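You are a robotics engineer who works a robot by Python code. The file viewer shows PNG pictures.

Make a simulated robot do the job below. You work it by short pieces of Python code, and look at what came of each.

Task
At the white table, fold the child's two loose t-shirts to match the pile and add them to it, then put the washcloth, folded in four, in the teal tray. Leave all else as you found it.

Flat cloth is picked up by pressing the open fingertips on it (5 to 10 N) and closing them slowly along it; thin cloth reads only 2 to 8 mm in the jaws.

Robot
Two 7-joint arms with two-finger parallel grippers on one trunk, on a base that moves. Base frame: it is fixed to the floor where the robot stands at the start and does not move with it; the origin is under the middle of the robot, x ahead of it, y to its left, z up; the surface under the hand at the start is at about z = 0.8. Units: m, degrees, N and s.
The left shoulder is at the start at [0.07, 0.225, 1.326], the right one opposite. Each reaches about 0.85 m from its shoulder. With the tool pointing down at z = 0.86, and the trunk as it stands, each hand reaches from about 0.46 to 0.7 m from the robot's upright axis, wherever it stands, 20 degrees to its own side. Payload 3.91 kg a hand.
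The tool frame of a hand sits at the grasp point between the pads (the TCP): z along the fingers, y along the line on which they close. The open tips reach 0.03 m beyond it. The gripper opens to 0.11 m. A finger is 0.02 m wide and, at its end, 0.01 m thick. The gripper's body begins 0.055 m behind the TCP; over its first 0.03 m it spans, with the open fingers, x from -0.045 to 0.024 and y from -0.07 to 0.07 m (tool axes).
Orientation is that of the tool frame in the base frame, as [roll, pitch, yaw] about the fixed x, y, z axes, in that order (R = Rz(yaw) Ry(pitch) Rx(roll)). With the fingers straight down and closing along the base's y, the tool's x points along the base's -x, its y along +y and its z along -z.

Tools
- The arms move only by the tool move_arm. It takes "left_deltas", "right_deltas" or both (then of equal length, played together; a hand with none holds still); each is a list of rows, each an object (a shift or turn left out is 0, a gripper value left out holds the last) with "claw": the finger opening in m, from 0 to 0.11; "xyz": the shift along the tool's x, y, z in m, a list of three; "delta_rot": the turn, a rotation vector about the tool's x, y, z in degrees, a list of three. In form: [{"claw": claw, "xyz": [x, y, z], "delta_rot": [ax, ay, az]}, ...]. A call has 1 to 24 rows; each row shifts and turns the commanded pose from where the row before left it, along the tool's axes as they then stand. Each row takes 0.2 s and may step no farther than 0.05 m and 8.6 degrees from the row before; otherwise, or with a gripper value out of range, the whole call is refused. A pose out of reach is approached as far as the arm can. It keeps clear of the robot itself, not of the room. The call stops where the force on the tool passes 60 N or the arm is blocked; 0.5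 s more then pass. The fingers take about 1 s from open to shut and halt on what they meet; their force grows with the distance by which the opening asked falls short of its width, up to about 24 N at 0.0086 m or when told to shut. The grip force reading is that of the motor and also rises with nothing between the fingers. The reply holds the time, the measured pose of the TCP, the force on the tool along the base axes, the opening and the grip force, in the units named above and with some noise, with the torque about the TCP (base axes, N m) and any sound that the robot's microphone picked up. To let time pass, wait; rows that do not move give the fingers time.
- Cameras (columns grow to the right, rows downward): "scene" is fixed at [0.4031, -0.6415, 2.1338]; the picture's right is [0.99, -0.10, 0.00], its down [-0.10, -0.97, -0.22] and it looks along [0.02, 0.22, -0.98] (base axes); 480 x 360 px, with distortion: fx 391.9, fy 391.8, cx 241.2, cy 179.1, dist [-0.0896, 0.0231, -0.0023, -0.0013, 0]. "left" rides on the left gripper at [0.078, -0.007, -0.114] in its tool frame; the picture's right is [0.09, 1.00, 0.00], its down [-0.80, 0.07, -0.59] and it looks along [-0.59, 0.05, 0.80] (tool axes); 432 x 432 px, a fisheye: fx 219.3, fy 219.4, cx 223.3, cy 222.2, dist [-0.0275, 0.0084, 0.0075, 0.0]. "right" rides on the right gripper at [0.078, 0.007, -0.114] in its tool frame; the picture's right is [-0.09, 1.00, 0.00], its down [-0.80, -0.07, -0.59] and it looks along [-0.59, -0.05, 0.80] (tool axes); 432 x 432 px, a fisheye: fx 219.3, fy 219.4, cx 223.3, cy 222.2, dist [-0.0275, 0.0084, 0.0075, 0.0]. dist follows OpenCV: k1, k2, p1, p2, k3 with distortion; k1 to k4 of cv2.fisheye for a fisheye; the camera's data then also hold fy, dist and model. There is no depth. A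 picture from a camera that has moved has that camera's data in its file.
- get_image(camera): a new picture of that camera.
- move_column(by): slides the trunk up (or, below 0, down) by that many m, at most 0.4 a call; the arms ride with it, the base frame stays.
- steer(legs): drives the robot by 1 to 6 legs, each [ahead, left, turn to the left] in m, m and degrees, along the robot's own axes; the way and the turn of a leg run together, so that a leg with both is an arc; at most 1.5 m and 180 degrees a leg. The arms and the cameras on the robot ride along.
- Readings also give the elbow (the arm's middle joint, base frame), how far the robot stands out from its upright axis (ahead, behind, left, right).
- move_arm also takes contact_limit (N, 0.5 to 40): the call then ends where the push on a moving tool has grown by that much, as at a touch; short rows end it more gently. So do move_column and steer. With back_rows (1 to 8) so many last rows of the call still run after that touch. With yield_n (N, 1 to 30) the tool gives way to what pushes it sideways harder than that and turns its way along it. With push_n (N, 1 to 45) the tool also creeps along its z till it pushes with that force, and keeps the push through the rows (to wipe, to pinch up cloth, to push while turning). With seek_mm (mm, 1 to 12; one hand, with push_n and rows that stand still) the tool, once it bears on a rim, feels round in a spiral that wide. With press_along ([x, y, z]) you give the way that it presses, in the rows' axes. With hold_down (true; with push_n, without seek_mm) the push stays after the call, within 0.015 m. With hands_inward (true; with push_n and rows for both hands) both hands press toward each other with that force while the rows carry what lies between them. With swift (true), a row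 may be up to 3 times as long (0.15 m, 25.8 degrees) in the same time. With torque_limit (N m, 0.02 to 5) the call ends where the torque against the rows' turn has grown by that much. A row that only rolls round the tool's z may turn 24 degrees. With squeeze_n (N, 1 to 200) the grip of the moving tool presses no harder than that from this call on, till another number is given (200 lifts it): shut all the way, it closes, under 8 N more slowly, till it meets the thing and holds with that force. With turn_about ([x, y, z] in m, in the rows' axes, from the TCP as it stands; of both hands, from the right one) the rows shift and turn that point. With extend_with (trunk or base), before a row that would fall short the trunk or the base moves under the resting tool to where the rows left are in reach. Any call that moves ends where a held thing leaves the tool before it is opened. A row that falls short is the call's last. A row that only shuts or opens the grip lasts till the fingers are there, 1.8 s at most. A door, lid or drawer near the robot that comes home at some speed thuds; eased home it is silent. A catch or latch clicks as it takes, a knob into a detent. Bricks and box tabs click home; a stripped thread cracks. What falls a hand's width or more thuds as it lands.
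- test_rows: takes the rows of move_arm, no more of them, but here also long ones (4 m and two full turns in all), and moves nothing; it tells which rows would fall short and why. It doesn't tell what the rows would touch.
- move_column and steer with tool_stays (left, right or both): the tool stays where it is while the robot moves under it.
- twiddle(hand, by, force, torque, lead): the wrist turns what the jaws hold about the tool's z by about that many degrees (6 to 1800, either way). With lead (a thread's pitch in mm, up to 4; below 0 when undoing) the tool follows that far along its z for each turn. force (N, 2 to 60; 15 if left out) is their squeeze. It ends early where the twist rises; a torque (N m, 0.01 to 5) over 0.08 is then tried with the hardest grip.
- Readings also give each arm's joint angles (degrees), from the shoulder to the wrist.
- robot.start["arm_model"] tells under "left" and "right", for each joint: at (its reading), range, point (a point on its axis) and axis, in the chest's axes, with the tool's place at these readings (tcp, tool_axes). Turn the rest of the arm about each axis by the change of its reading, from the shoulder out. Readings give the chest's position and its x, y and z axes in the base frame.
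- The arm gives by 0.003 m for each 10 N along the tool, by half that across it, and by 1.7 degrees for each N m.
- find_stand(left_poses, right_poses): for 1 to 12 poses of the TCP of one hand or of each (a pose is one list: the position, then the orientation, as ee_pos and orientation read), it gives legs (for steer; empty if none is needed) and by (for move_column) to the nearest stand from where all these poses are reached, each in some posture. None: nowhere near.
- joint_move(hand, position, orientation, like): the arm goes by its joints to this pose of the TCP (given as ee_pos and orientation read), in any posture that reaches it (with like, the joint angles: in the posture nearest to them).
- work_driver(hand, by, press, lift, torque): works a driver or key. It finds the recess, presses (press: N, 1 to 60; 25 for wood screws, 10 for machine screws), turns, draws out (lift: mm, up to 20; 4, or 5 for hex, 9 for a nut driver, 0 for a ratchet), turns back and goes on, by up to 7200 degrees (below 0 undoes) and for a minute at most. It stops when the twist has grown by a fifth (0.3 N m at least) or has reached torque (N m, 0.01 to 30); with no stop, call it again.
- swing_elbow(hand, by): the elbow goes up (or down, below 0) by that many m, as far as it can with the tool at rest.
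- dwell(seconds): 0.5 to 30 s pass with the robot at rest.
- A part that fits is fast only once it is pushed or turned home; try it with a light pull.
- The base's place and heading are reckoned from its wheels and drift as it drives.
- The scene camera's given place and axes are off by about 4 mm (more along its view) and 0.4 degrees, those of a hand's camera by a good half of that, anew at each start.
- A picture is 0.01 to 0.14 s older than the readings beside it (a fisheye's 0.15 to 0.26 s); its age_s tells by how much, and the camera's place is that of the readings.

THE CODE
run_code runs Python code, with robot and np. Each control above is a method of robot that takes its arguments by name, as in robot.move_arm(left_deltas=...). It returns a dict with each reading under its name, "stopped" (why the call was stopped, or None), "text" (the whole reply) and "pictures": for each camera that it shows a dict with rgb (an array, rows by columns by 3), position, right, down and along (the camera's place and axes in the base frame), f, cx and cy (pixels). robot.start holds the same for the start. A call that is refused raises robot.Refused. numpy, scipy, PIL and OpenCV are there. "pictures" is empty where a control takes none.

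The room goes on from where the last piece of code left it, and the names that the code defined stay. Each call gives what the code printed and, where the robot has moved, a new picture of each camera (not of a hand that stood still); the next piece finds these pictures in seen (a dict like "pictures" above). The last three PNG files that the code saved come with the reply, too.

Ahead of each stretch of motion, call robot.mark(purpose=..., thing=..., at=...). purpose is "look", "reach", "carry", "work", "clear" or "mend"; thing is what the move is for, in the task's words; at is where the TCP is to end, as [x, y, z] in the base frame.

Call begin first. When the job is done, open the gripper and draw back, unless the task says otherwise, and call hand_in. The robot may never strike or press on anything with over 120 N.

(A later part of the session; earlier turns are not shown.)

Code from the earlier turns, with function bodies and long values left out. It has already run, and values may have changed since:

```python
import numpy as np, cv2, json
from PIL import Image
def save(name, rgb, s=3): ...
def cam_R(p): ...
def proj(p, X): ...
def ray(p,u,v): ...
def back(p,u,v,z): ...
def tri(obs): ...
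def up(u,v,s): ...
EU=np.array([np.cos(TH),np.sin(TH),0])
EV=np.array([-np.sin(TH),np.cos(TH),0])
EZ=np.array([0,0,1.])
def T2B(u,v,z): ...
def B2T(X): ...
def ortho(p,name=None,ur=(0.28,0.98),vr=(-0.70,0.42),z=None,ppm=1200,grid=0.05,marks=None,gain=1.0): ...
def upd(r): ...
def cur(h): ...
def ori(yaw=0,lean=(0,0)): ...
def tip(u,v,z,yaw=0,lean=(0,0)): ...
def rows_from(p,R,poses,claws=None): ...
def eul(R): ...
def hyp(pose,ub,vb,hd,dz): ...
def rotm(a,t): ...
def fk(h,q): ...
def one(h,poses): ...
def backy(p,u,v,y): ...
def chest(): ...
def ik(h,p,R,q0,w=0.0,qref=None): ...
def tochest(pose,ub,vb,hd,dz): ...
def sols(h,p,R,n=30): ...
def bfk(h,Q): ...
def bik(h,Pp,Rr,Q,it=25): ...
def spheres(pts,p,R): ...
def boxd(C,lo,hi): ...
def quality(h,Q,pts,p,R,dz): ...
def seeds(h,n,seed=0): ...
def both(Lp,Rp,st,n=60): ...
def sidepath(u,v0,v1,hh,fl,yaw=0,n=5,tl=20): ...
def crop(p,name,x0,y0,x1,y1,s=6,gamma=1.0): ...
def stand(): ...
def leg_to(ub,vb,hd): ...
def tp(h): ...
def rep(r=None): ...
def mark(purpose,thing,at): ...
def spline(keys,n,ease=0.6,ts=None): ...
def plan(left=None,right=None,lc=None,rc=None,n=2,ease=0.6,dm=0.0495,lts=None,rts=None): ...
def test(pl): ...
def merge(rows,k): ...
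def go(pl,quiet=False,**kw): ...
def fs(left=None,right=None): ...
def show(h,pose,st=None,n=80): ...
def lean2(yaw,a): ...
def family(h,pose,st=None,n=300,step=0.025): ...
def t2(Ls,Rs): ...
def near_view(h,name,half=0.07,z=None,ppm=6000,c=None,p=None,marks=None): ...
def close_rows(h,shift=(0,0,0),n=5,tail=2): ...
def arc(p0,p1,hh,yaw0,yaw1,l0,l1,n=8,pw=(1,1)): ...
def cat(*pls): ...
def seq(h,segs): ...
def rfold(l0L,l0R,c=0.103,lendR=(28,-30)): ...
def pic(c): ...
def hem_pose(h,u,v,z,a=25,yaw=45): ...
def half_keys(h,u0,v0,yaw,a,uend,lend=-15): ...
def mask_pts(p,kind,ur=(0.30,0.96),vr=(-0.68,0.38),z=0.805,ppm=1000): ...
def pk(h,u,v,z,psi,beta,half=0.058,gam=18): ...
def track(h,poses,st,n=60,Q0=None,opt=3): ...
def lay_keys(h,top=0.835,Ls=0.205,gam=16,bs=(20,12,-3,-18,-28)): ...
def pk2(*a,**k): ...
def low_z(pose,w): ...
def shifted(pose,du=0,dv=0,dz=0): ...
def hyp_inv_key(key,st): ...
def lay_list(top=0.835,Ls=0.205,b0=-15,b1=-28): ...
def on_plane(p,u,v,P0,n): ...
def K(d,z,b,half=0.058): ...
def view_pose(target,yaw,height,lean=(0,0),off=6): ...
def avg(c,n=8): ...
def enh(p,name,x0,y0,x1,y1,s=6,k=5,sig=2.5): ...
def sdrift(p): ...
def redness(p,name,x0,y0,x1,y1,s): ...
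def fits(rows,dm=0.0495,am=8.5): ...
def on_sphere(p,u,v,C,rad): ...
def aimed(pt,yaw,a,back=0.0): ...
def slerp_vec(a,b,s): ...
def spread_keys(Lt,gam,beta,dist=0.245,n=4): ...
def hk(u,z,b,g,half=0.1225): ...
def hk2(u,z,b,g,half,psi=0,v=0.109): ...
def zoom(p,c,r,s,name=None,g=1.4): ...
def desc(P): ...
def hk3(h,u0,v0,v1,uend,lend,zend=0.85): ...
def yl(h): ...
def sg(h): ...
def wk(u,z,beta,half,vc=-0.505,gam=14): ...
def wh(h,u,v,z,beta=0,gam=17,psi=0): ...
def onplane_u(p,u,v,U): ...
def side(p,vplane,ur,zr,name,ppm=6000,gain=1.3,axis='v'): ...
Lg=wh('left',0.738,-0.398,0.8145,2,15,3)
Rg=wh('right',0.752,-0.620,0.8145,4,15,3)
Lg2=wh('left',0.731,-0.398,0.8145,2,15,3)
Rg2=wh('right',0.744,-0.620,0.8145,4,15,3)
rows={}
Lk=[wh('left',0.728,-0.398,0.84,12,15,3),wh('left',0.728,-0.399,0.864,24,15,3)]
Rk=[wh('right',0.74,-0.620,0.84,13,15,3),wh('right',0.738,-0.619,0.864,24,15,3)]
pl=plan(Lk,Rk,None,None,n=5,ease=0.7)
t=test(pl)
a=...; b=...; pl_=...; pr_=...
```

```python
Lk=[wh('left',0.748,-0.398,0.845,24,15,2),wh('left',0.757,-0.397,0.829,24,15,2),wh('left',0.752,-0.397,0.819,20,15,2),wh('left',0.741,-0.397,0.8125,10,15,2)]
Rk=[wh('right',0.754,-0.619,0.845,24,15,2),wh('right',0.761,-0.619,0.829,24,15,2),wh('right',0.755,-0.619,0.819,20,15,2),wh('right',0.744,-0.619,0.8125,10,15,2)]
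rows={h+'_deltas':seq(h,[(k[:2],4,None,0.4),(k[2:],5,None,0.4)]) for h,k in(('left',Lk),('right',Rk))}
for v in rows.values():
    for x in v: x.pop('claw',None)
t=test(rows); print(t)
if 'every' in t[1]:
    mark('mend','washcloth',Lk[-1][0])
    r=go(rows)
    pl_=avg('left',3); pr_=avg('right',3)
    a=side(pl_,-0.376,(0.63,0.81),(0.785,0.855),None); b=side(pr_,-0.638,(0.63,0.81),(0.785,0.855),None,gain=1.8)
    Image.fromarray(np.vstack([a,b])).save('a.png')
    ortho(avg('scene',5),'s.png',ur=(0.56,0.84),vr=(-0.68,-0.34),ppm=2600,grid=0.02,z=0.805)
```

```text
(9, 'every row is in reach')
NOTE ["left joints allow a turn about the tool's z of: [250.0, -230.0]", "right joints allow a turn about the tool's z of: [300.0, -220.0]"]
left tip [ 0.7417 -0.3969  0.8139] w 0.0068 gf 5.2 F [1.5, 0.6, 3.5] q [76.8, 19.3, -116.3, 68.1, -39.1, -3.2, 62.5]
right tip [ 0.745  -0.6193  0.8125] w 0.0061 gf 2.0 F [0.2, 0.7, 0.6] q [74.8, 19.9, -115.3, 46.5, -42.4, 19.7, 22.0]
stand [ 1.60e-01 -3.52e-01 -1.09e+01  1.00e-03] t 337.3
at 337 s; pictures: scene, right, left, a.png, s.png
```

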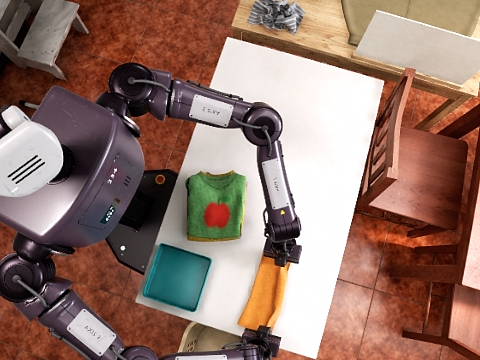

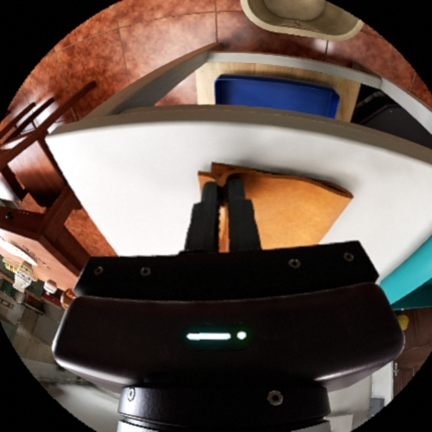

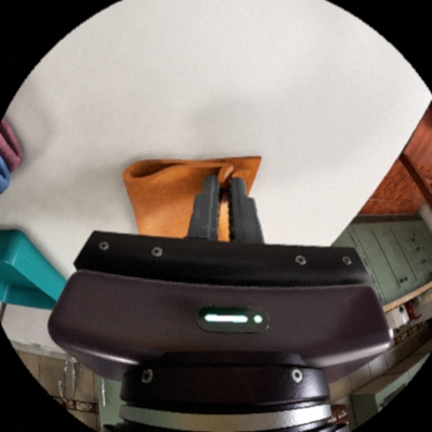

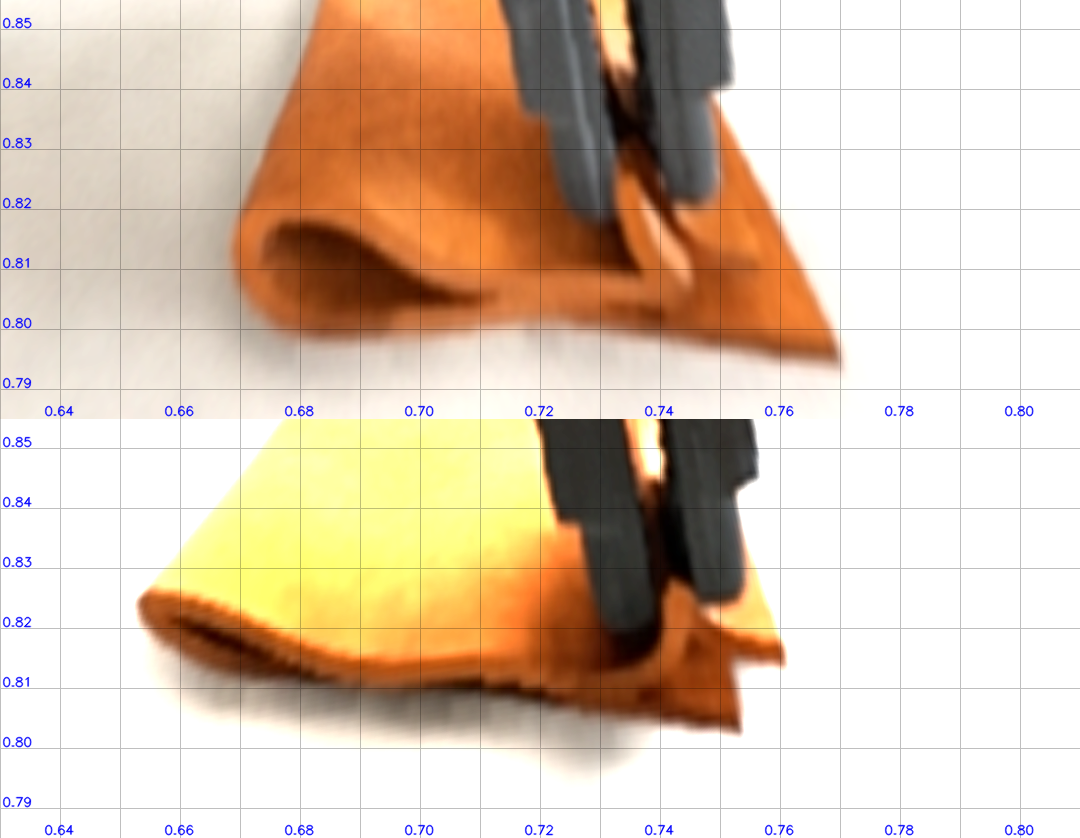

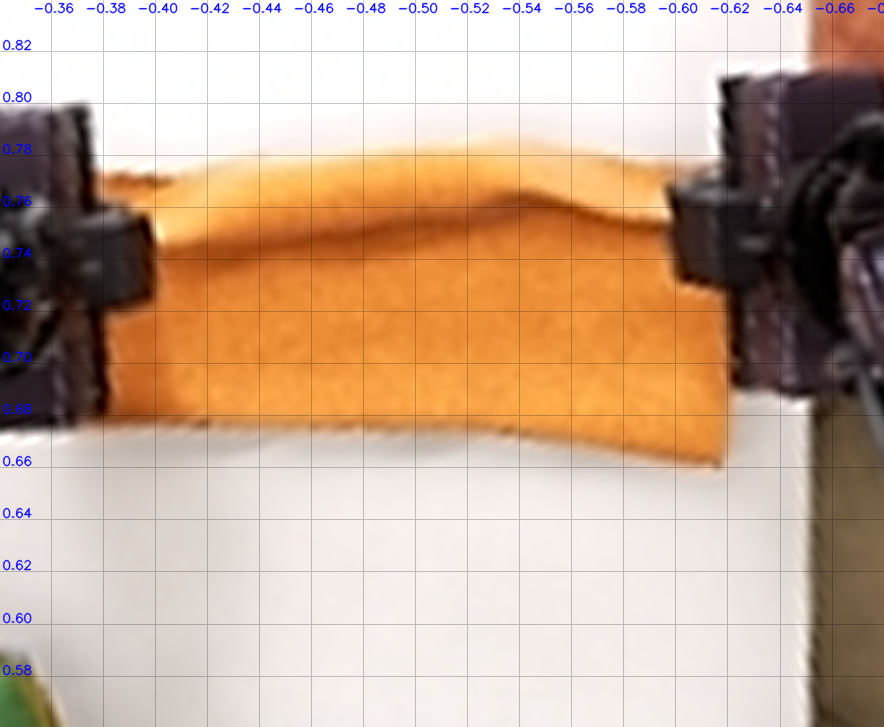

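```python
L1=wh('left',0.742,-0.397,0.8075,0,15,2); L2=wh('left',0.739,-0.397,0.8075,0,15,2)
R1=wh('right',0.745,-0.619,0.8075,-2,15,2); R2=wh('right',0.730,-0.619,0.808,-2,15,2)
rows={}
for h,a,b in(('left',L1,L2),('right',R1,R2)):
    rr=seq(h,[([a],2,None,0.3),([b],6,0.04,0.0)])
    for j in range(2): rr[j].pop('claw',None)
    for j in range(6): rr[2+j]['claw']=float(0.007+0.035*(j+1)/6)
    rows[h+'_deltas']=rr
t=test(rows); print(t)
if 'every' in t[1]:
    mark('mend','washcloth',L2[0])
    r=go(rows)
    pl_=avg('left',3); pr_=avg('right',3)
    a=side(pl_,-0.376,(0.62,0.80),(0.785,0.855),None); b=side(pr_,-0.636,(0.62,0.80),(0.785,0.855),None,gain=1.8)
    Image.fromarray(np.vstack([a,b])).save('a.png')
    ortho(avg('scene',5),'s.png',ur=(0.56,0.84),vr=(-0.68,-0.34),ppm=2600,grid=0.02,z=0.805)
```

```text
(8, 'every row is in reach')
NOTE ["left joints allow a turn about the tool's z of: [250.0, -220.0]", "right joints allow a turn about the tool's z of: [150.0, -220.0]"]
left tip [ 0.7392 -0.3974  0.8084] w 0.0418 gf 0.0 F [1.3, 0.2, 5.9] q [75.5, 14.0, -115.3, 55.3, -45.3, 11.5, 60.2]
right tip [ 0.7319 -0.6183  0.8077] w 0.0418 gf 0.1 F [1.3, 1.4, 0.6] q [74.6, 5.1, -135.2, 26.6, -43.2, 44.4, 31.2]
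stand [ 1.60e-01 -3.52e-01 -1.09e+01  1.00e-03] t 339.4
at 339 s; pictures: scene, right, left, a.png, s.png
```

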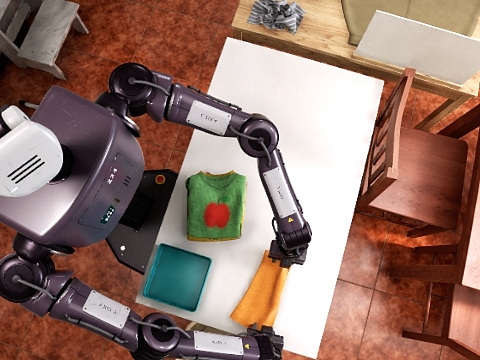

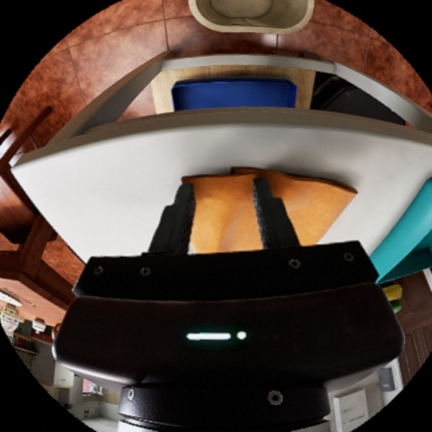

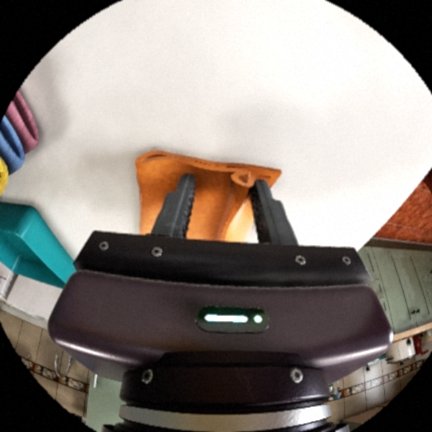

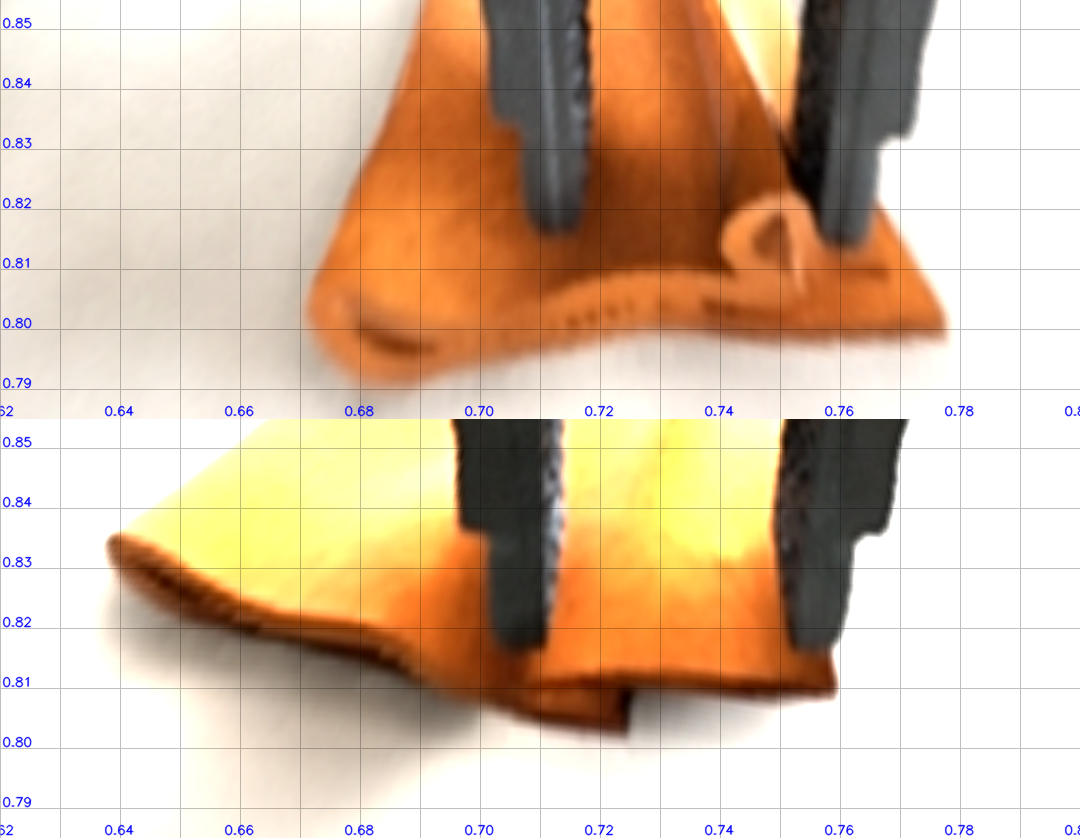

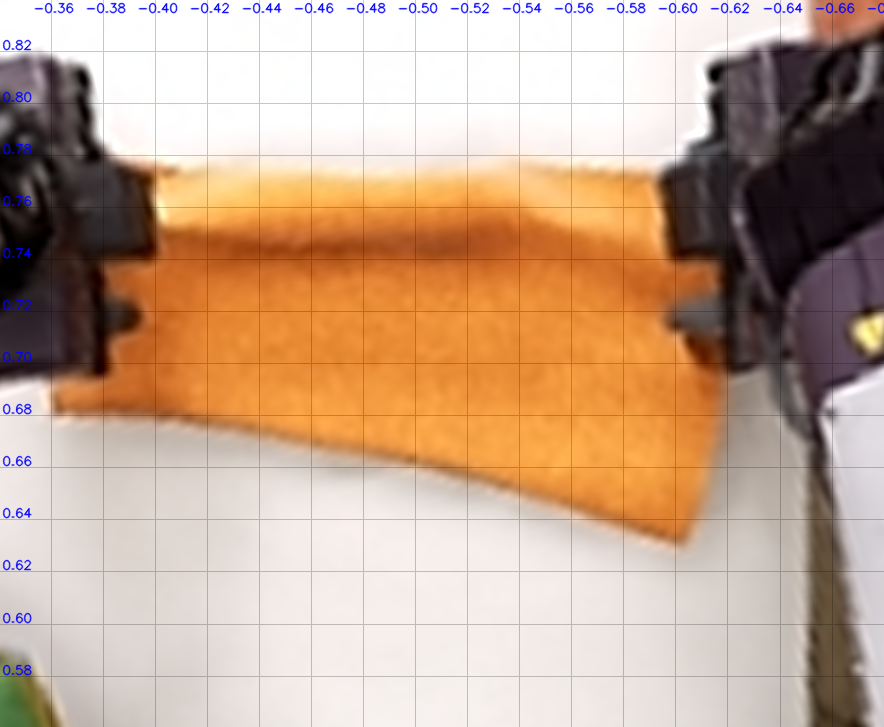

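```python
L1=wh('left',0.739,-0.3974,0.8062,3,15,2); L2=wh('left',0.7245,-0.3974,0.8058,2.5,15,2)
rr=seq('left',[([L1],1,None,0.0),([L2],5,0.07,0.0)])
rr[0].pop('claw',None)
for j in range(5): rr[1+j]['claw']=float(0.042+0.029*(j+1)/5)
mark('mend','washcloth',L2[0])
r=go({'left_deltas':rr})
pl_=avg('left',3); pr_=avg('right',3)
a=side(pl_,-0.376,(0.62,0.80),(0.785,0.855),None); b=side(pr_,-0.636,(0.62,0.80),(0.785,0.855),None,gain=1.8)
Image.fromarray(np.vstack([a,b])).save('a.png')
ortho(avg('scene',5),'s.png',ur=(0.56,0.84),vr=(-0.68,-0.34),ppm=2600,grid=0.02,z=0.805)
```

```text
NOTE ["left joints allow a turn about the tool's z of: [260.0, -210.0]"]
left tip [ 0.7256 -0.3974  0.8086] w 0.0707 gf 0.1 F [4.4, -0.9, 9.6] q [75.5, 17.5, -114.5, 63.0, -43.6, 5.2, 61.8]
right tip [ 0.7315 -0.6185  0.8081] w 0.0418 gf 0.0 F [0.6, 0.5, 0.3] q [74.7, 5.2, -135.2, 26.7, -43.3, 44.4, 31.1]
stand [ 1.60e-01 -3.52e-01 -1.09e+01  1.00e-03] t 340.9
at 341 s; pictures: scene, left, a.png, s.png
```

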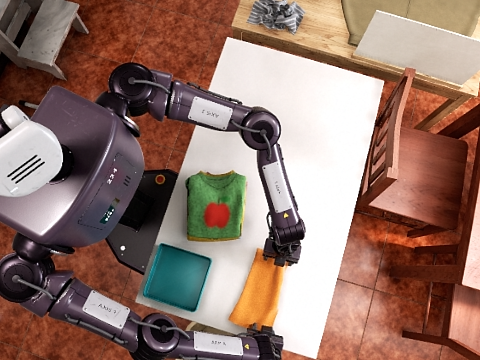

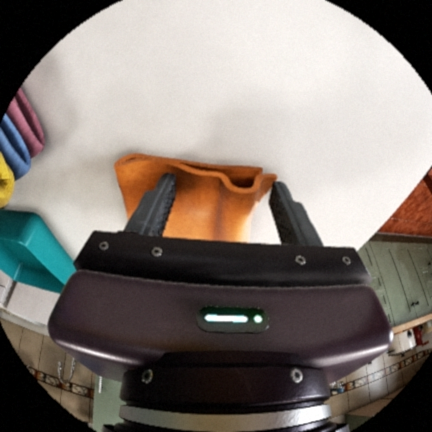

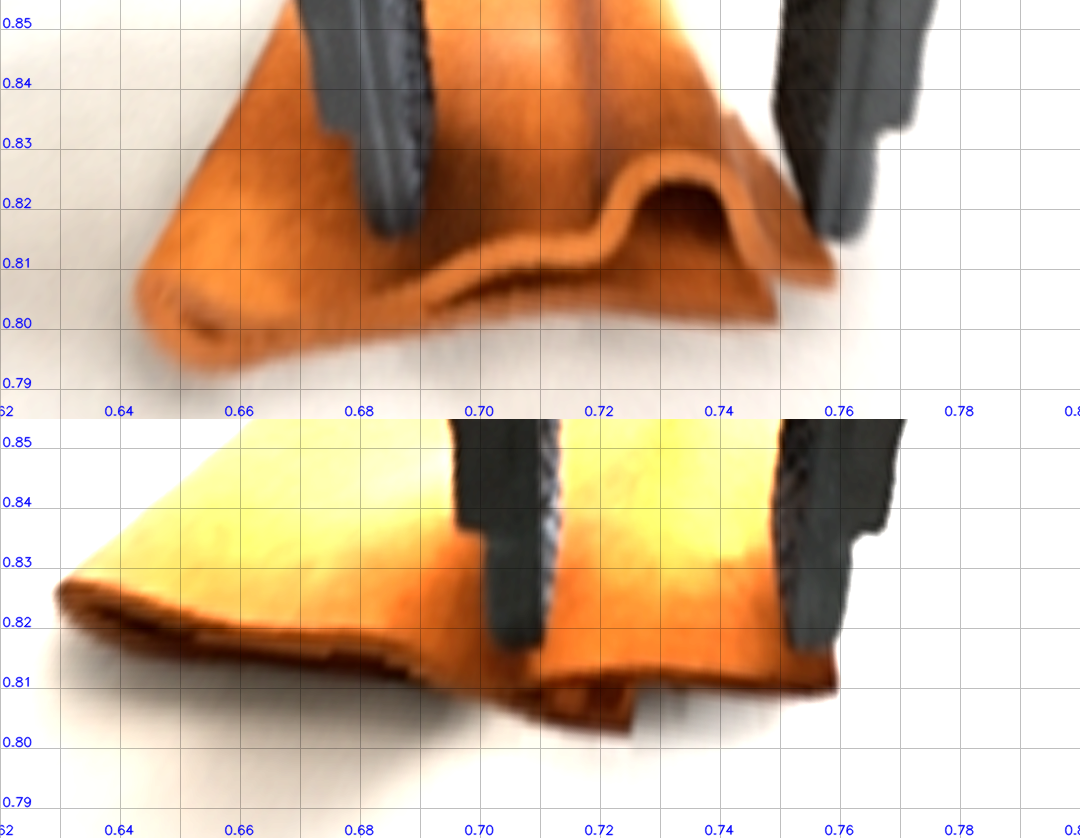

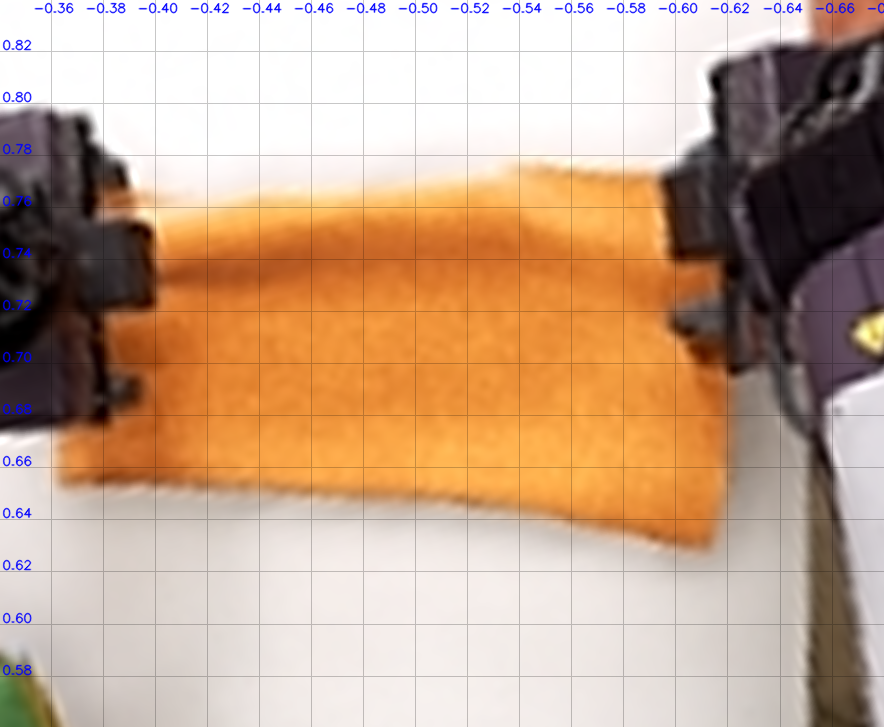

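```python
L1=wh('left',0.727,-0.397,0.8135,0,15,2); L2=wh('left',0.732,-0.397,0.8125,0,15,2)
R1=wh('right',0.7305,-0.618,0.8042,-3.5,15,2); R2=wh('right',0.7135,-0.618,0.8055,-2,15,2)
L=seq('left',[([L1],2,0.06,0.0),([L2],6,0.005,0.0)])
for j in range(8): L[j]['claw']=float(0.0707-(0.0707-0.005)*(j+1)/8)
R=seq('right',[([R1],2,0.0418,0.3),([R2],6,0.005,0.0)])
for j in range(2): R[j].pop('claw',None)
for j in range(6): R[2+j]['claw']=float(0.0418-(0.0418-0.004)*(j+1)/6)
rows={'left_deltas':L,'right_deltas':R}
t=test(rows); print(t)
if 'every' in t[1]:
    mark('mend','washcloth',R2[0])
    r=go(rows)
    pl_=avg('left',3); pr_=avg('right',3)
    a=side(pl_,-0.376,(0.61,0.79),(0.785,0.855),None); b=side(pr_,-0.636,(0.61,0.79),(0.785,0.855),None,gain=1.8)
    Image.fromarray(np.vstack([a,b])).save('a.png')
    ortho(avg('scene',5),'s.png',ur=(0.56,0.84),vr=(-0.68,-0.34),ppm=2600,grid=0.02,z=0.805)
```

```text
(8, 'every row is in reach')
NOTE ["left joints allow a turn about the tool's z of: [250.0, -220.0]", "right joints allow a turn about the tool's z of: [170.0, -220.0]"]
left tip [ 0.7298 -0.3961  0.8085] w 0.0144 gf 19.1 F [-0.2, 1.0, 4.2] q [75.4, 15.5, -114.6, 58.7, -45.5, 8.9, 60.5]
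right tip [ 0.7137 -0.618   0.8075] w 0.0057 gf 5.8 F [2.8, -1.2, 4.5] q [77.0, 11.8, -128.9, 38.5, -45.2, 35.6, 29.4]
stand [ 1.60e-01 -3.52e-01 -1.09e+01  1.00e-03] t 343.4
at 343 s; pictures: scene, right, left, a.png, s.png
```

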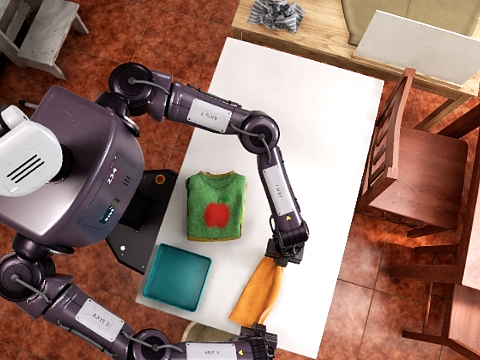

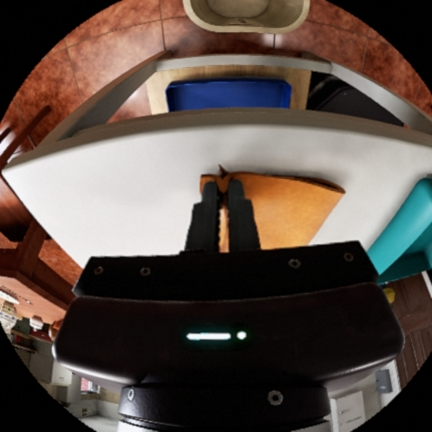

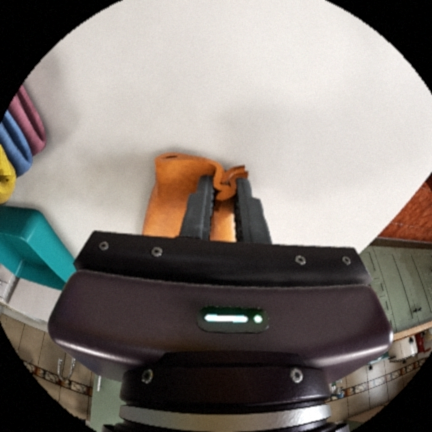

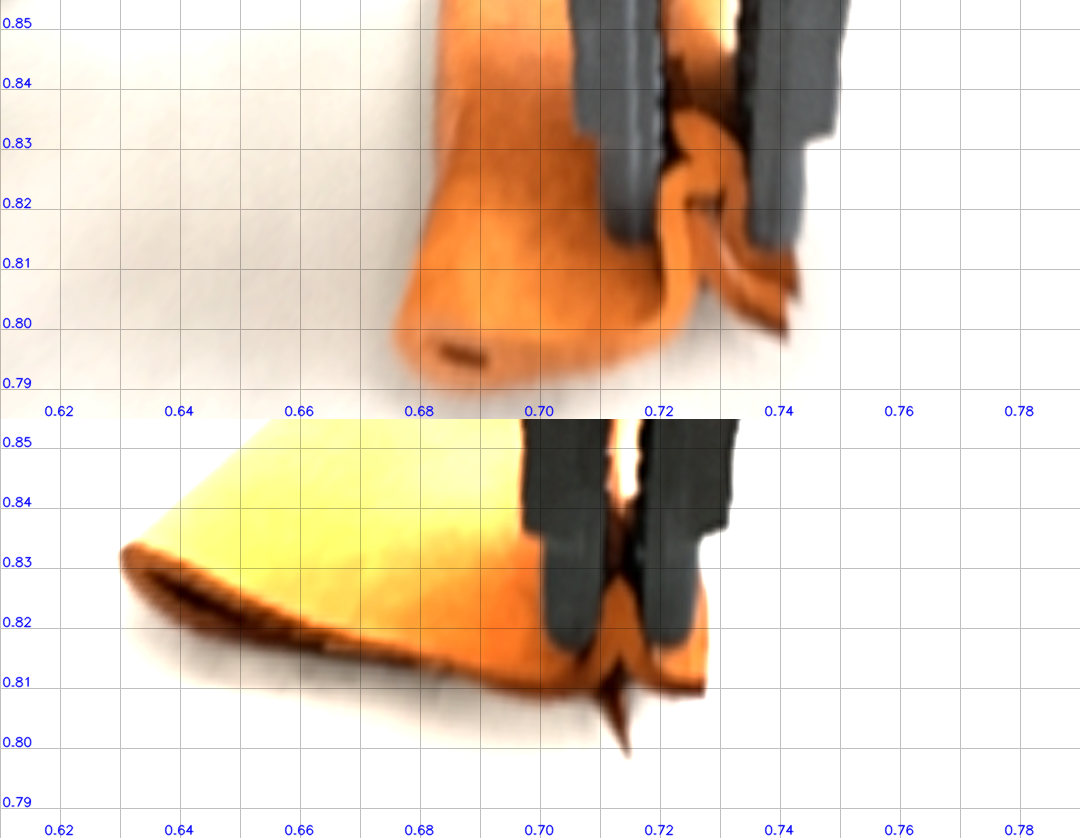

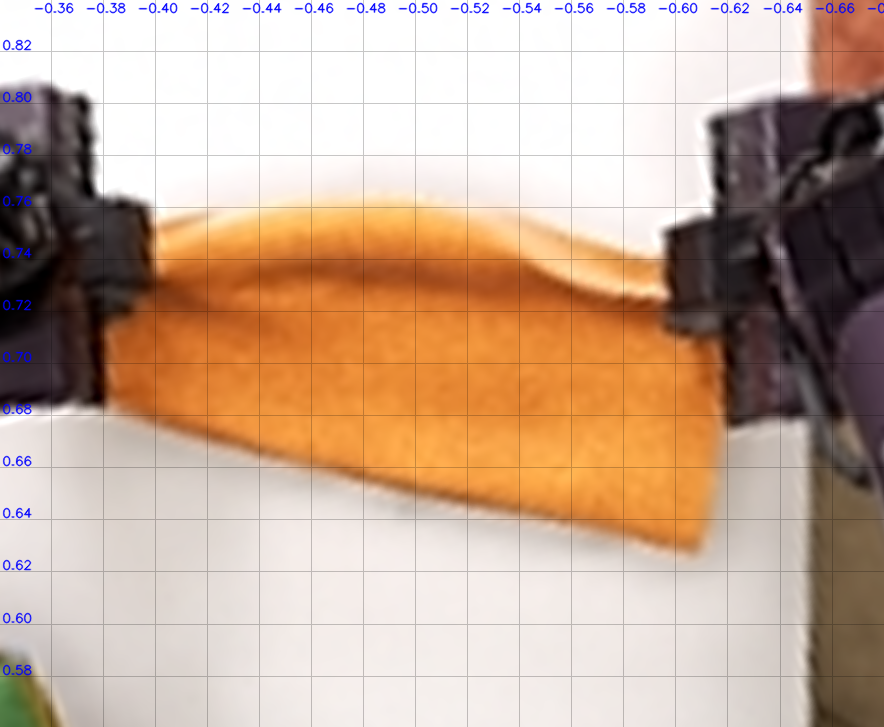

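```python
L1=wh('left',0.7295,-0.396,0.8165,0,15,2); L2=wh('left',0.7285,-0.396,0.8245,0,15,2)
L=seq('left',[([L1],2,0.024,0.0),([L2],3,0.005,0.0)])
for j,c in enumerate((0.02,0.024,0.022,0.012,0.004)): L[j]['claw']=c
mark('mend','washcloth',L2[0])
r=go({'left_deltas':L})
pl_=avg('left',3)
a=side(pl_,-0.376,(0.61,0.79),(0.785,0.865),'a.png')
```

```text
NOTE ["left joints allow a turn about the tool's z of: [260.0, -210.0]"]
left tip [ 0.7286 -0.3957  0.8234] w 0.0137 gf 19.8 F [0.4, 0.7, -0.8] q [76.9, 17.5, -113.4, 62.1, -46.7, 8.2, 61.5]
right tip [ 0.7138 -0.6179  0.8074] w 0.0057 gf 6.1 F [2.4, -1.2, 4.8] q [77.1, 11.8, -128.9, 38.7, -45.3, 35.5, 29.4]
stand [ 1.60e-01 -3.52e-01 -1.09e+01  1.00e-03] t 344.9
at 345 s; pictures: scene, left, a.png
```

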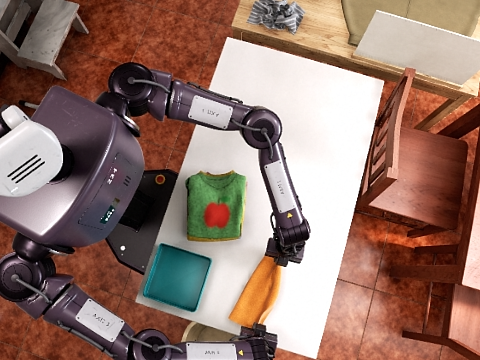

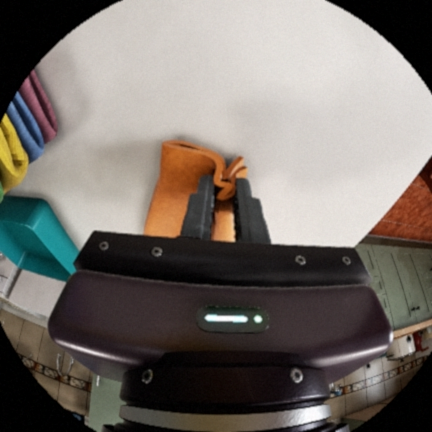

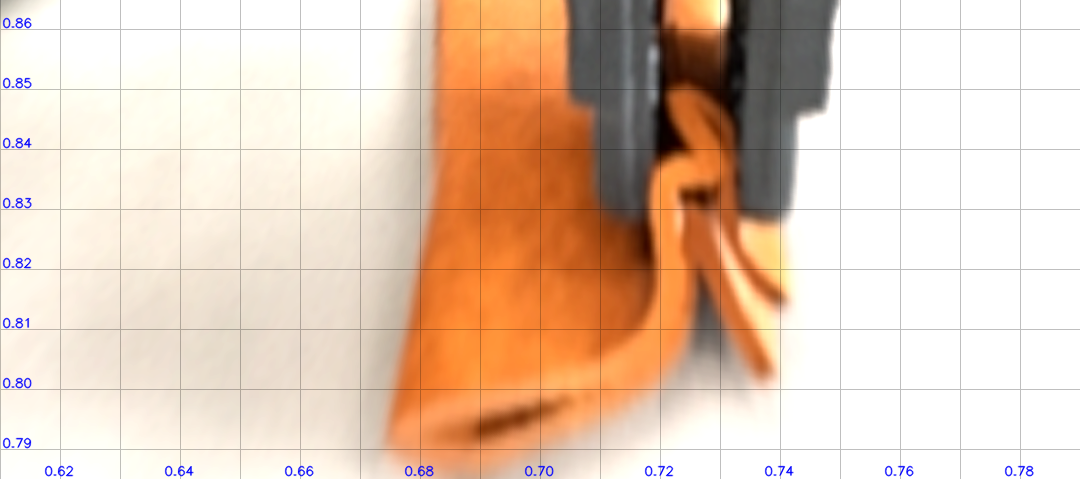

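```python
mark('mend','washcloth',cur('left')[0])
r=go({'left_deltas':[{'claw':0.028}]})
pl_=avg('left',3)
a=side(pl_,-0.376,(0.61,0.79),(0.785,0.865),'a.png')
```

```text
NOTE ["left joints allow a turn about the tool's z of: [260.0, -210.0]"]
left tip [ 0.7289 -0.3964  0.8237] w 0.0277 gf 0.1 F [0.7, 1.1, -0.3] q [76.9, 17.4, -113.4, 61.9, -46.8, 8.3, 61.5]
right tip [ 0.7138 -0.618   0.8074] w 0.0057 gf 5.6 F [2.4, -1.3, 4.9] q [77.1, 11.8, -128.9, 38.7, -45.3, 35.5, 29.4]
stand [ 1.60e-01 -3.52e-01 -1.09e+01  1.00e-03] t 345.6
at 346 s; pictures: scene, left, a.png
```

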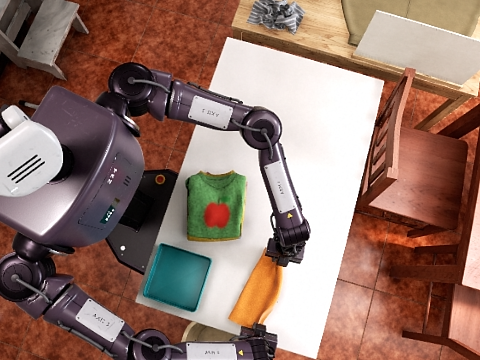

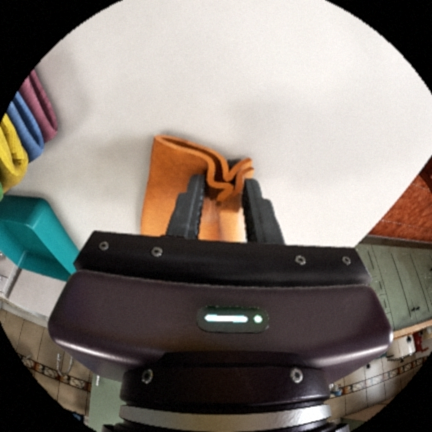

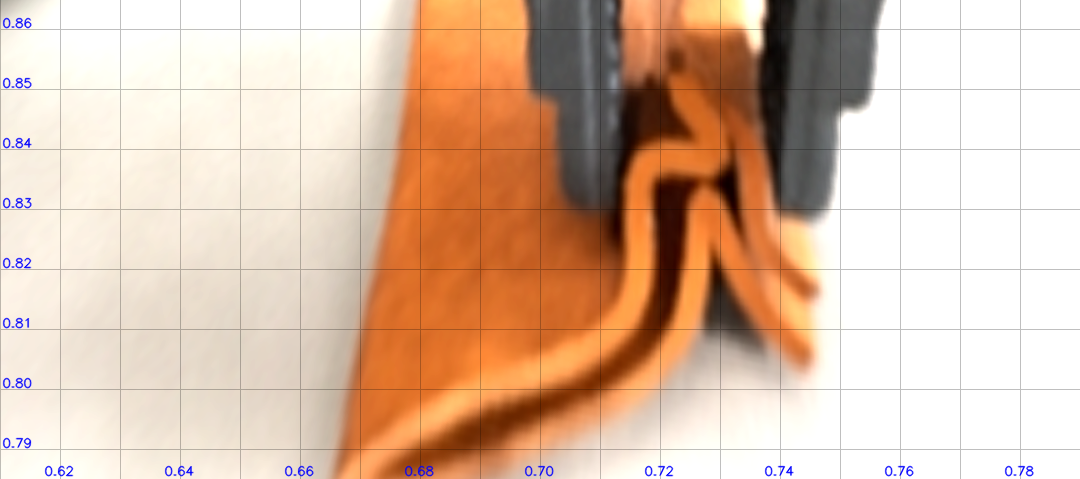

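```python
p,R=cur('left'); d=R.T@T2B(0.002,0,0.0115)
mark('mend','washcloth',p+T2B(0.002,0,0.0115))
r=go({'left_deltas':[{'xyz':[float(x) for x in d],'claw':0.028},{'claw':0.004}]})
pl_=avg('left',3)
a=side(pl_,-0.376,(0.61,0.79),(0.785,0.865),'a.png')
```

```text
NOTE ["left joints allow a turn about the tool's z of: [260.0, -210.0]"]
left tip [ 0.731  -0.3953  0.8352] w 0.0137 gf 19.4 F [0.1, 0.0, -0.3] q [78.0, 18.2, -112.7, 63.2, -48.0, 8.5, 61.7]
right tip [ 0.7137 -0.618   0.8074] w 0.0057 gf 5.4 F [2.4, -1.2, 5.0] q [77.1, 11.8, -128.9, 38.7, -45.3, 35.5, 29.4]
stand [ 1.60e-01 -3.52e-01 -1.09e+01  1.00e-03] t 347.4
at 347 s; pictures: scene, left, a.png
```

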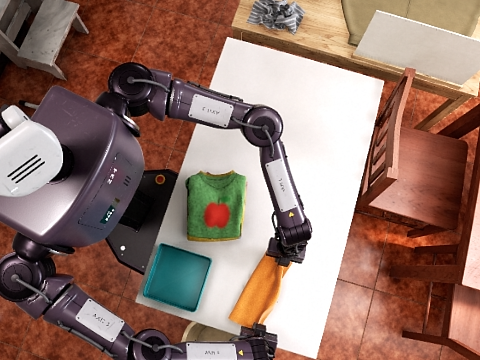

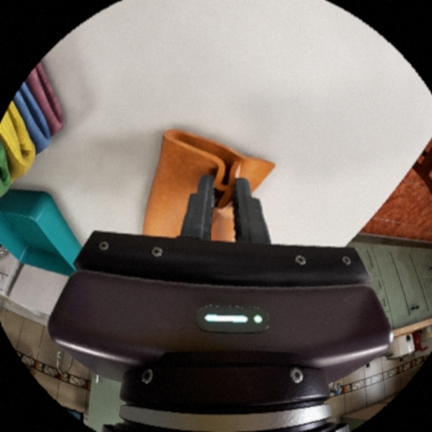

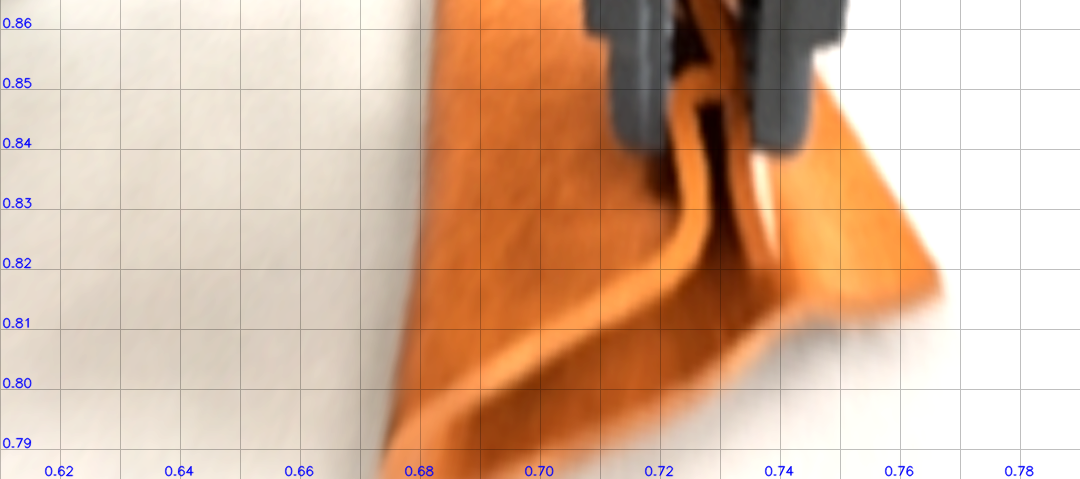

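```python
Lk=[wh('left',0.716,-0.394,0.846,10,15,-3),wh('left',0.697,-0.392,0.848,20,15,-7)]
Rk=[wh('right',0.707,-0.618,0.836,8,15,-3),wh('right',0.683,-0.618,0.85,20,15,-7)]
pl=plan(Lk,Rk,None,None,n=6,ease=0.7); t=test(pl); print(t)
if 'every' in t[1]:
    mark('mend','washcloth',Lk[-1][0])
    r=go(pl)
    pl_=avg('left',3); pr_=avg('right',3)
    ortho(pl_,'a.png',ur=(0.58,0.80),vr=(-0.52,-0.33),ppm=4000,grid=0.02,z=0.804)
    ortho(pr_,'b.png',ur=(0.58,0.80),vr=(-0.68,-0.49),ppm=4000,grid=0.02,z=0.804)
    ortho(avg('scene',5),'s.png',ur=(0.56,0.84),vr=(-0.68,-0.34),ppm=2600,grid=0.02,z=0.805)
```

```text
(6, 'every row is in reach')
NOTE ["left joints allow a turn about the tool's z of: [250.0, -240.0]", "right joints allow a turn about the tool's z of: [240.0, -220.0]"]
left tip [ 0.6968 -0.3927  0.8474] w 0.0137 gf 19.8 F [1.0, 1.0, 0.4] q [80.8, 28.9, -118.7, 90.9, -33.5, -19.5, 57.1]
right tip [ 0.681  -0.6181  0.848 ] w 0.0053 gf 5.6 F [-0.3, 1.9, -1.4] q [81.3, 42.1, -118.7, 87.1, -30.3, -5.7, 36.2]
stand [ 1.60e-01 -3.52e-01 -1.09e+01  1.00e-03] t 349.2
at 349 s; pictures: scene, right, left, a.png, b.png, s.png
```

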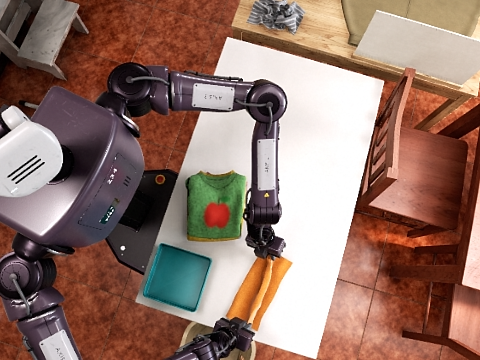

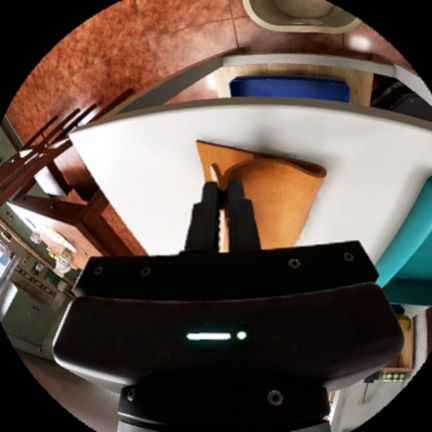

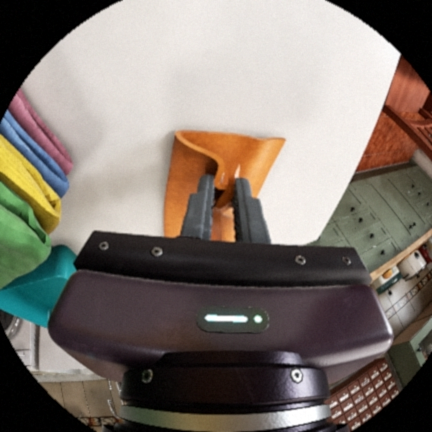

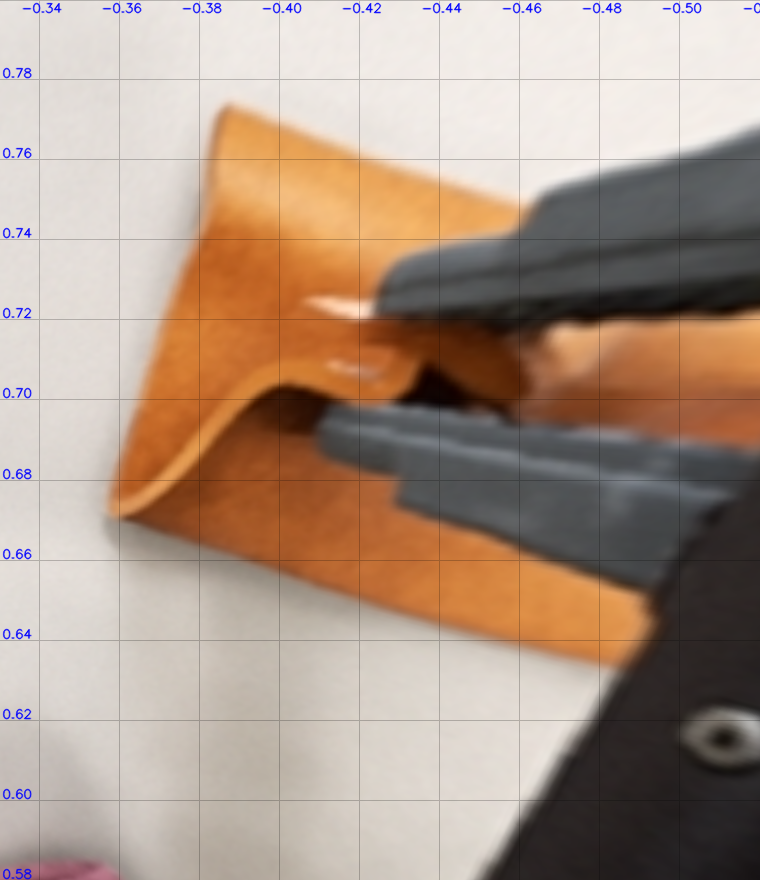

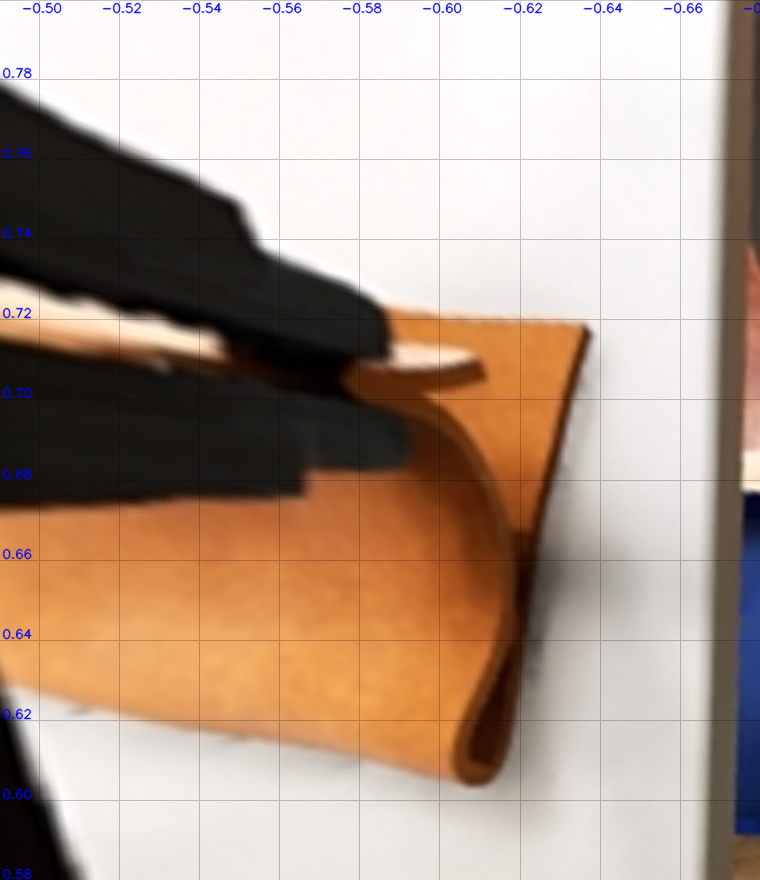

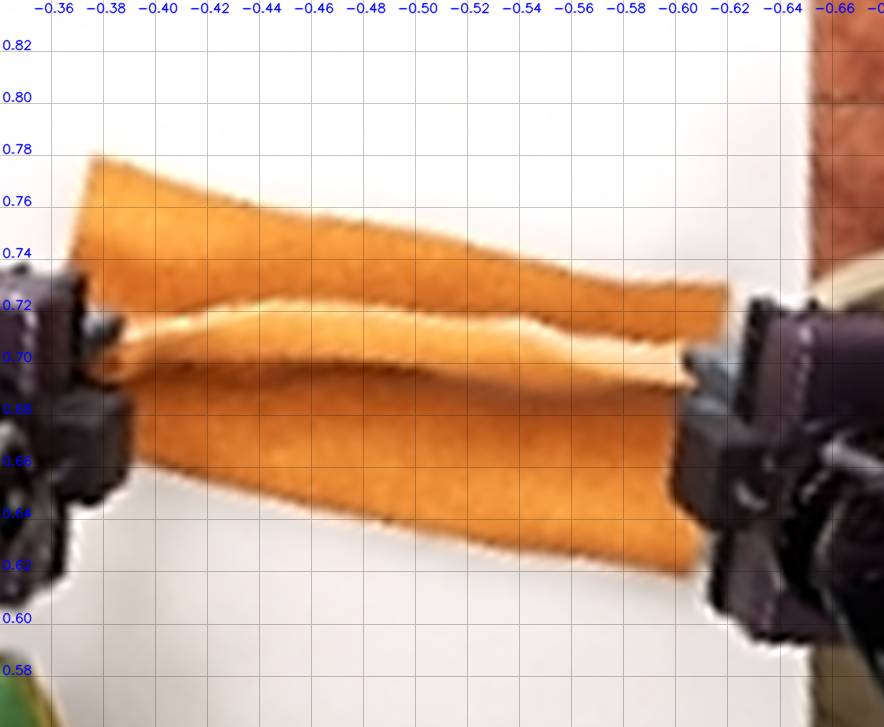

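```python
Lk=[wh('left',0.696,-0.388,0.828,20,15,-11),wh('left',0.691,-0.387,0.817,13,15,-12),wh('left',0.688,-0.386,0.8085,1,15,-12)]
Rk=[wh('right',0.686,-0.613,0.828,22,15,-11),wh('right',0.684,-0.611,0.817,15,15,-12),wh('right',0.680,-0.610,0.8075,1,15,-12)]
pl=plan(Lk,Rk,None,None,n=7,ease=0.7); t=test(pl); print(t)
if 'every' in t[1]:
    mark('mend','washcloth',Lk[-1][0])
    r=go(pl)
    pl_=avg('left',3); pr_=avg('right',3)
    Image.fromarray(np.hstack([np.array(zoom(pl_,(232,175),75,6,g=1.2).rotate(180)),np.array(zoom(pr_,(252,175),75,6,g=1.6).rotate(180))])).save('h.png')
    ortho(avg('scene',5),'s.png',ur=(0.56,0.84),vr=(-0.68,-0.34),ppm=2600,grid=0.02,z=0.805)
```

```text
(7, 'every row is in reach')
NOTE ["left joints allow a turn about the tool's z of: [240.0, -210.0]", "right joints allow a turn about the tool's z of: [250.0, -230.0]"]
left tip [ 0.689  -0.3867  0.8109] w 0.0133 gf 19.2 F [0.6, 1.3, 5.8] q [78.5, 20.1, -119.0, 70.4, -42.6, 8.3, 52.9]
right tip [ 0.6807 -0.6099  0.8089] w 0.0053 gf 5.3 F [1.9, 0.5, 2.8] q [77.1, 27.2, -116.6, 63.4, -44.9, 13.3, 42.8]
stand [ 1.60e-01 -3.52e-01 -1.09e+01  1.00e-03] t 351.1
at 351 s; pictures: scene, right, left, h.png, s.png
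```

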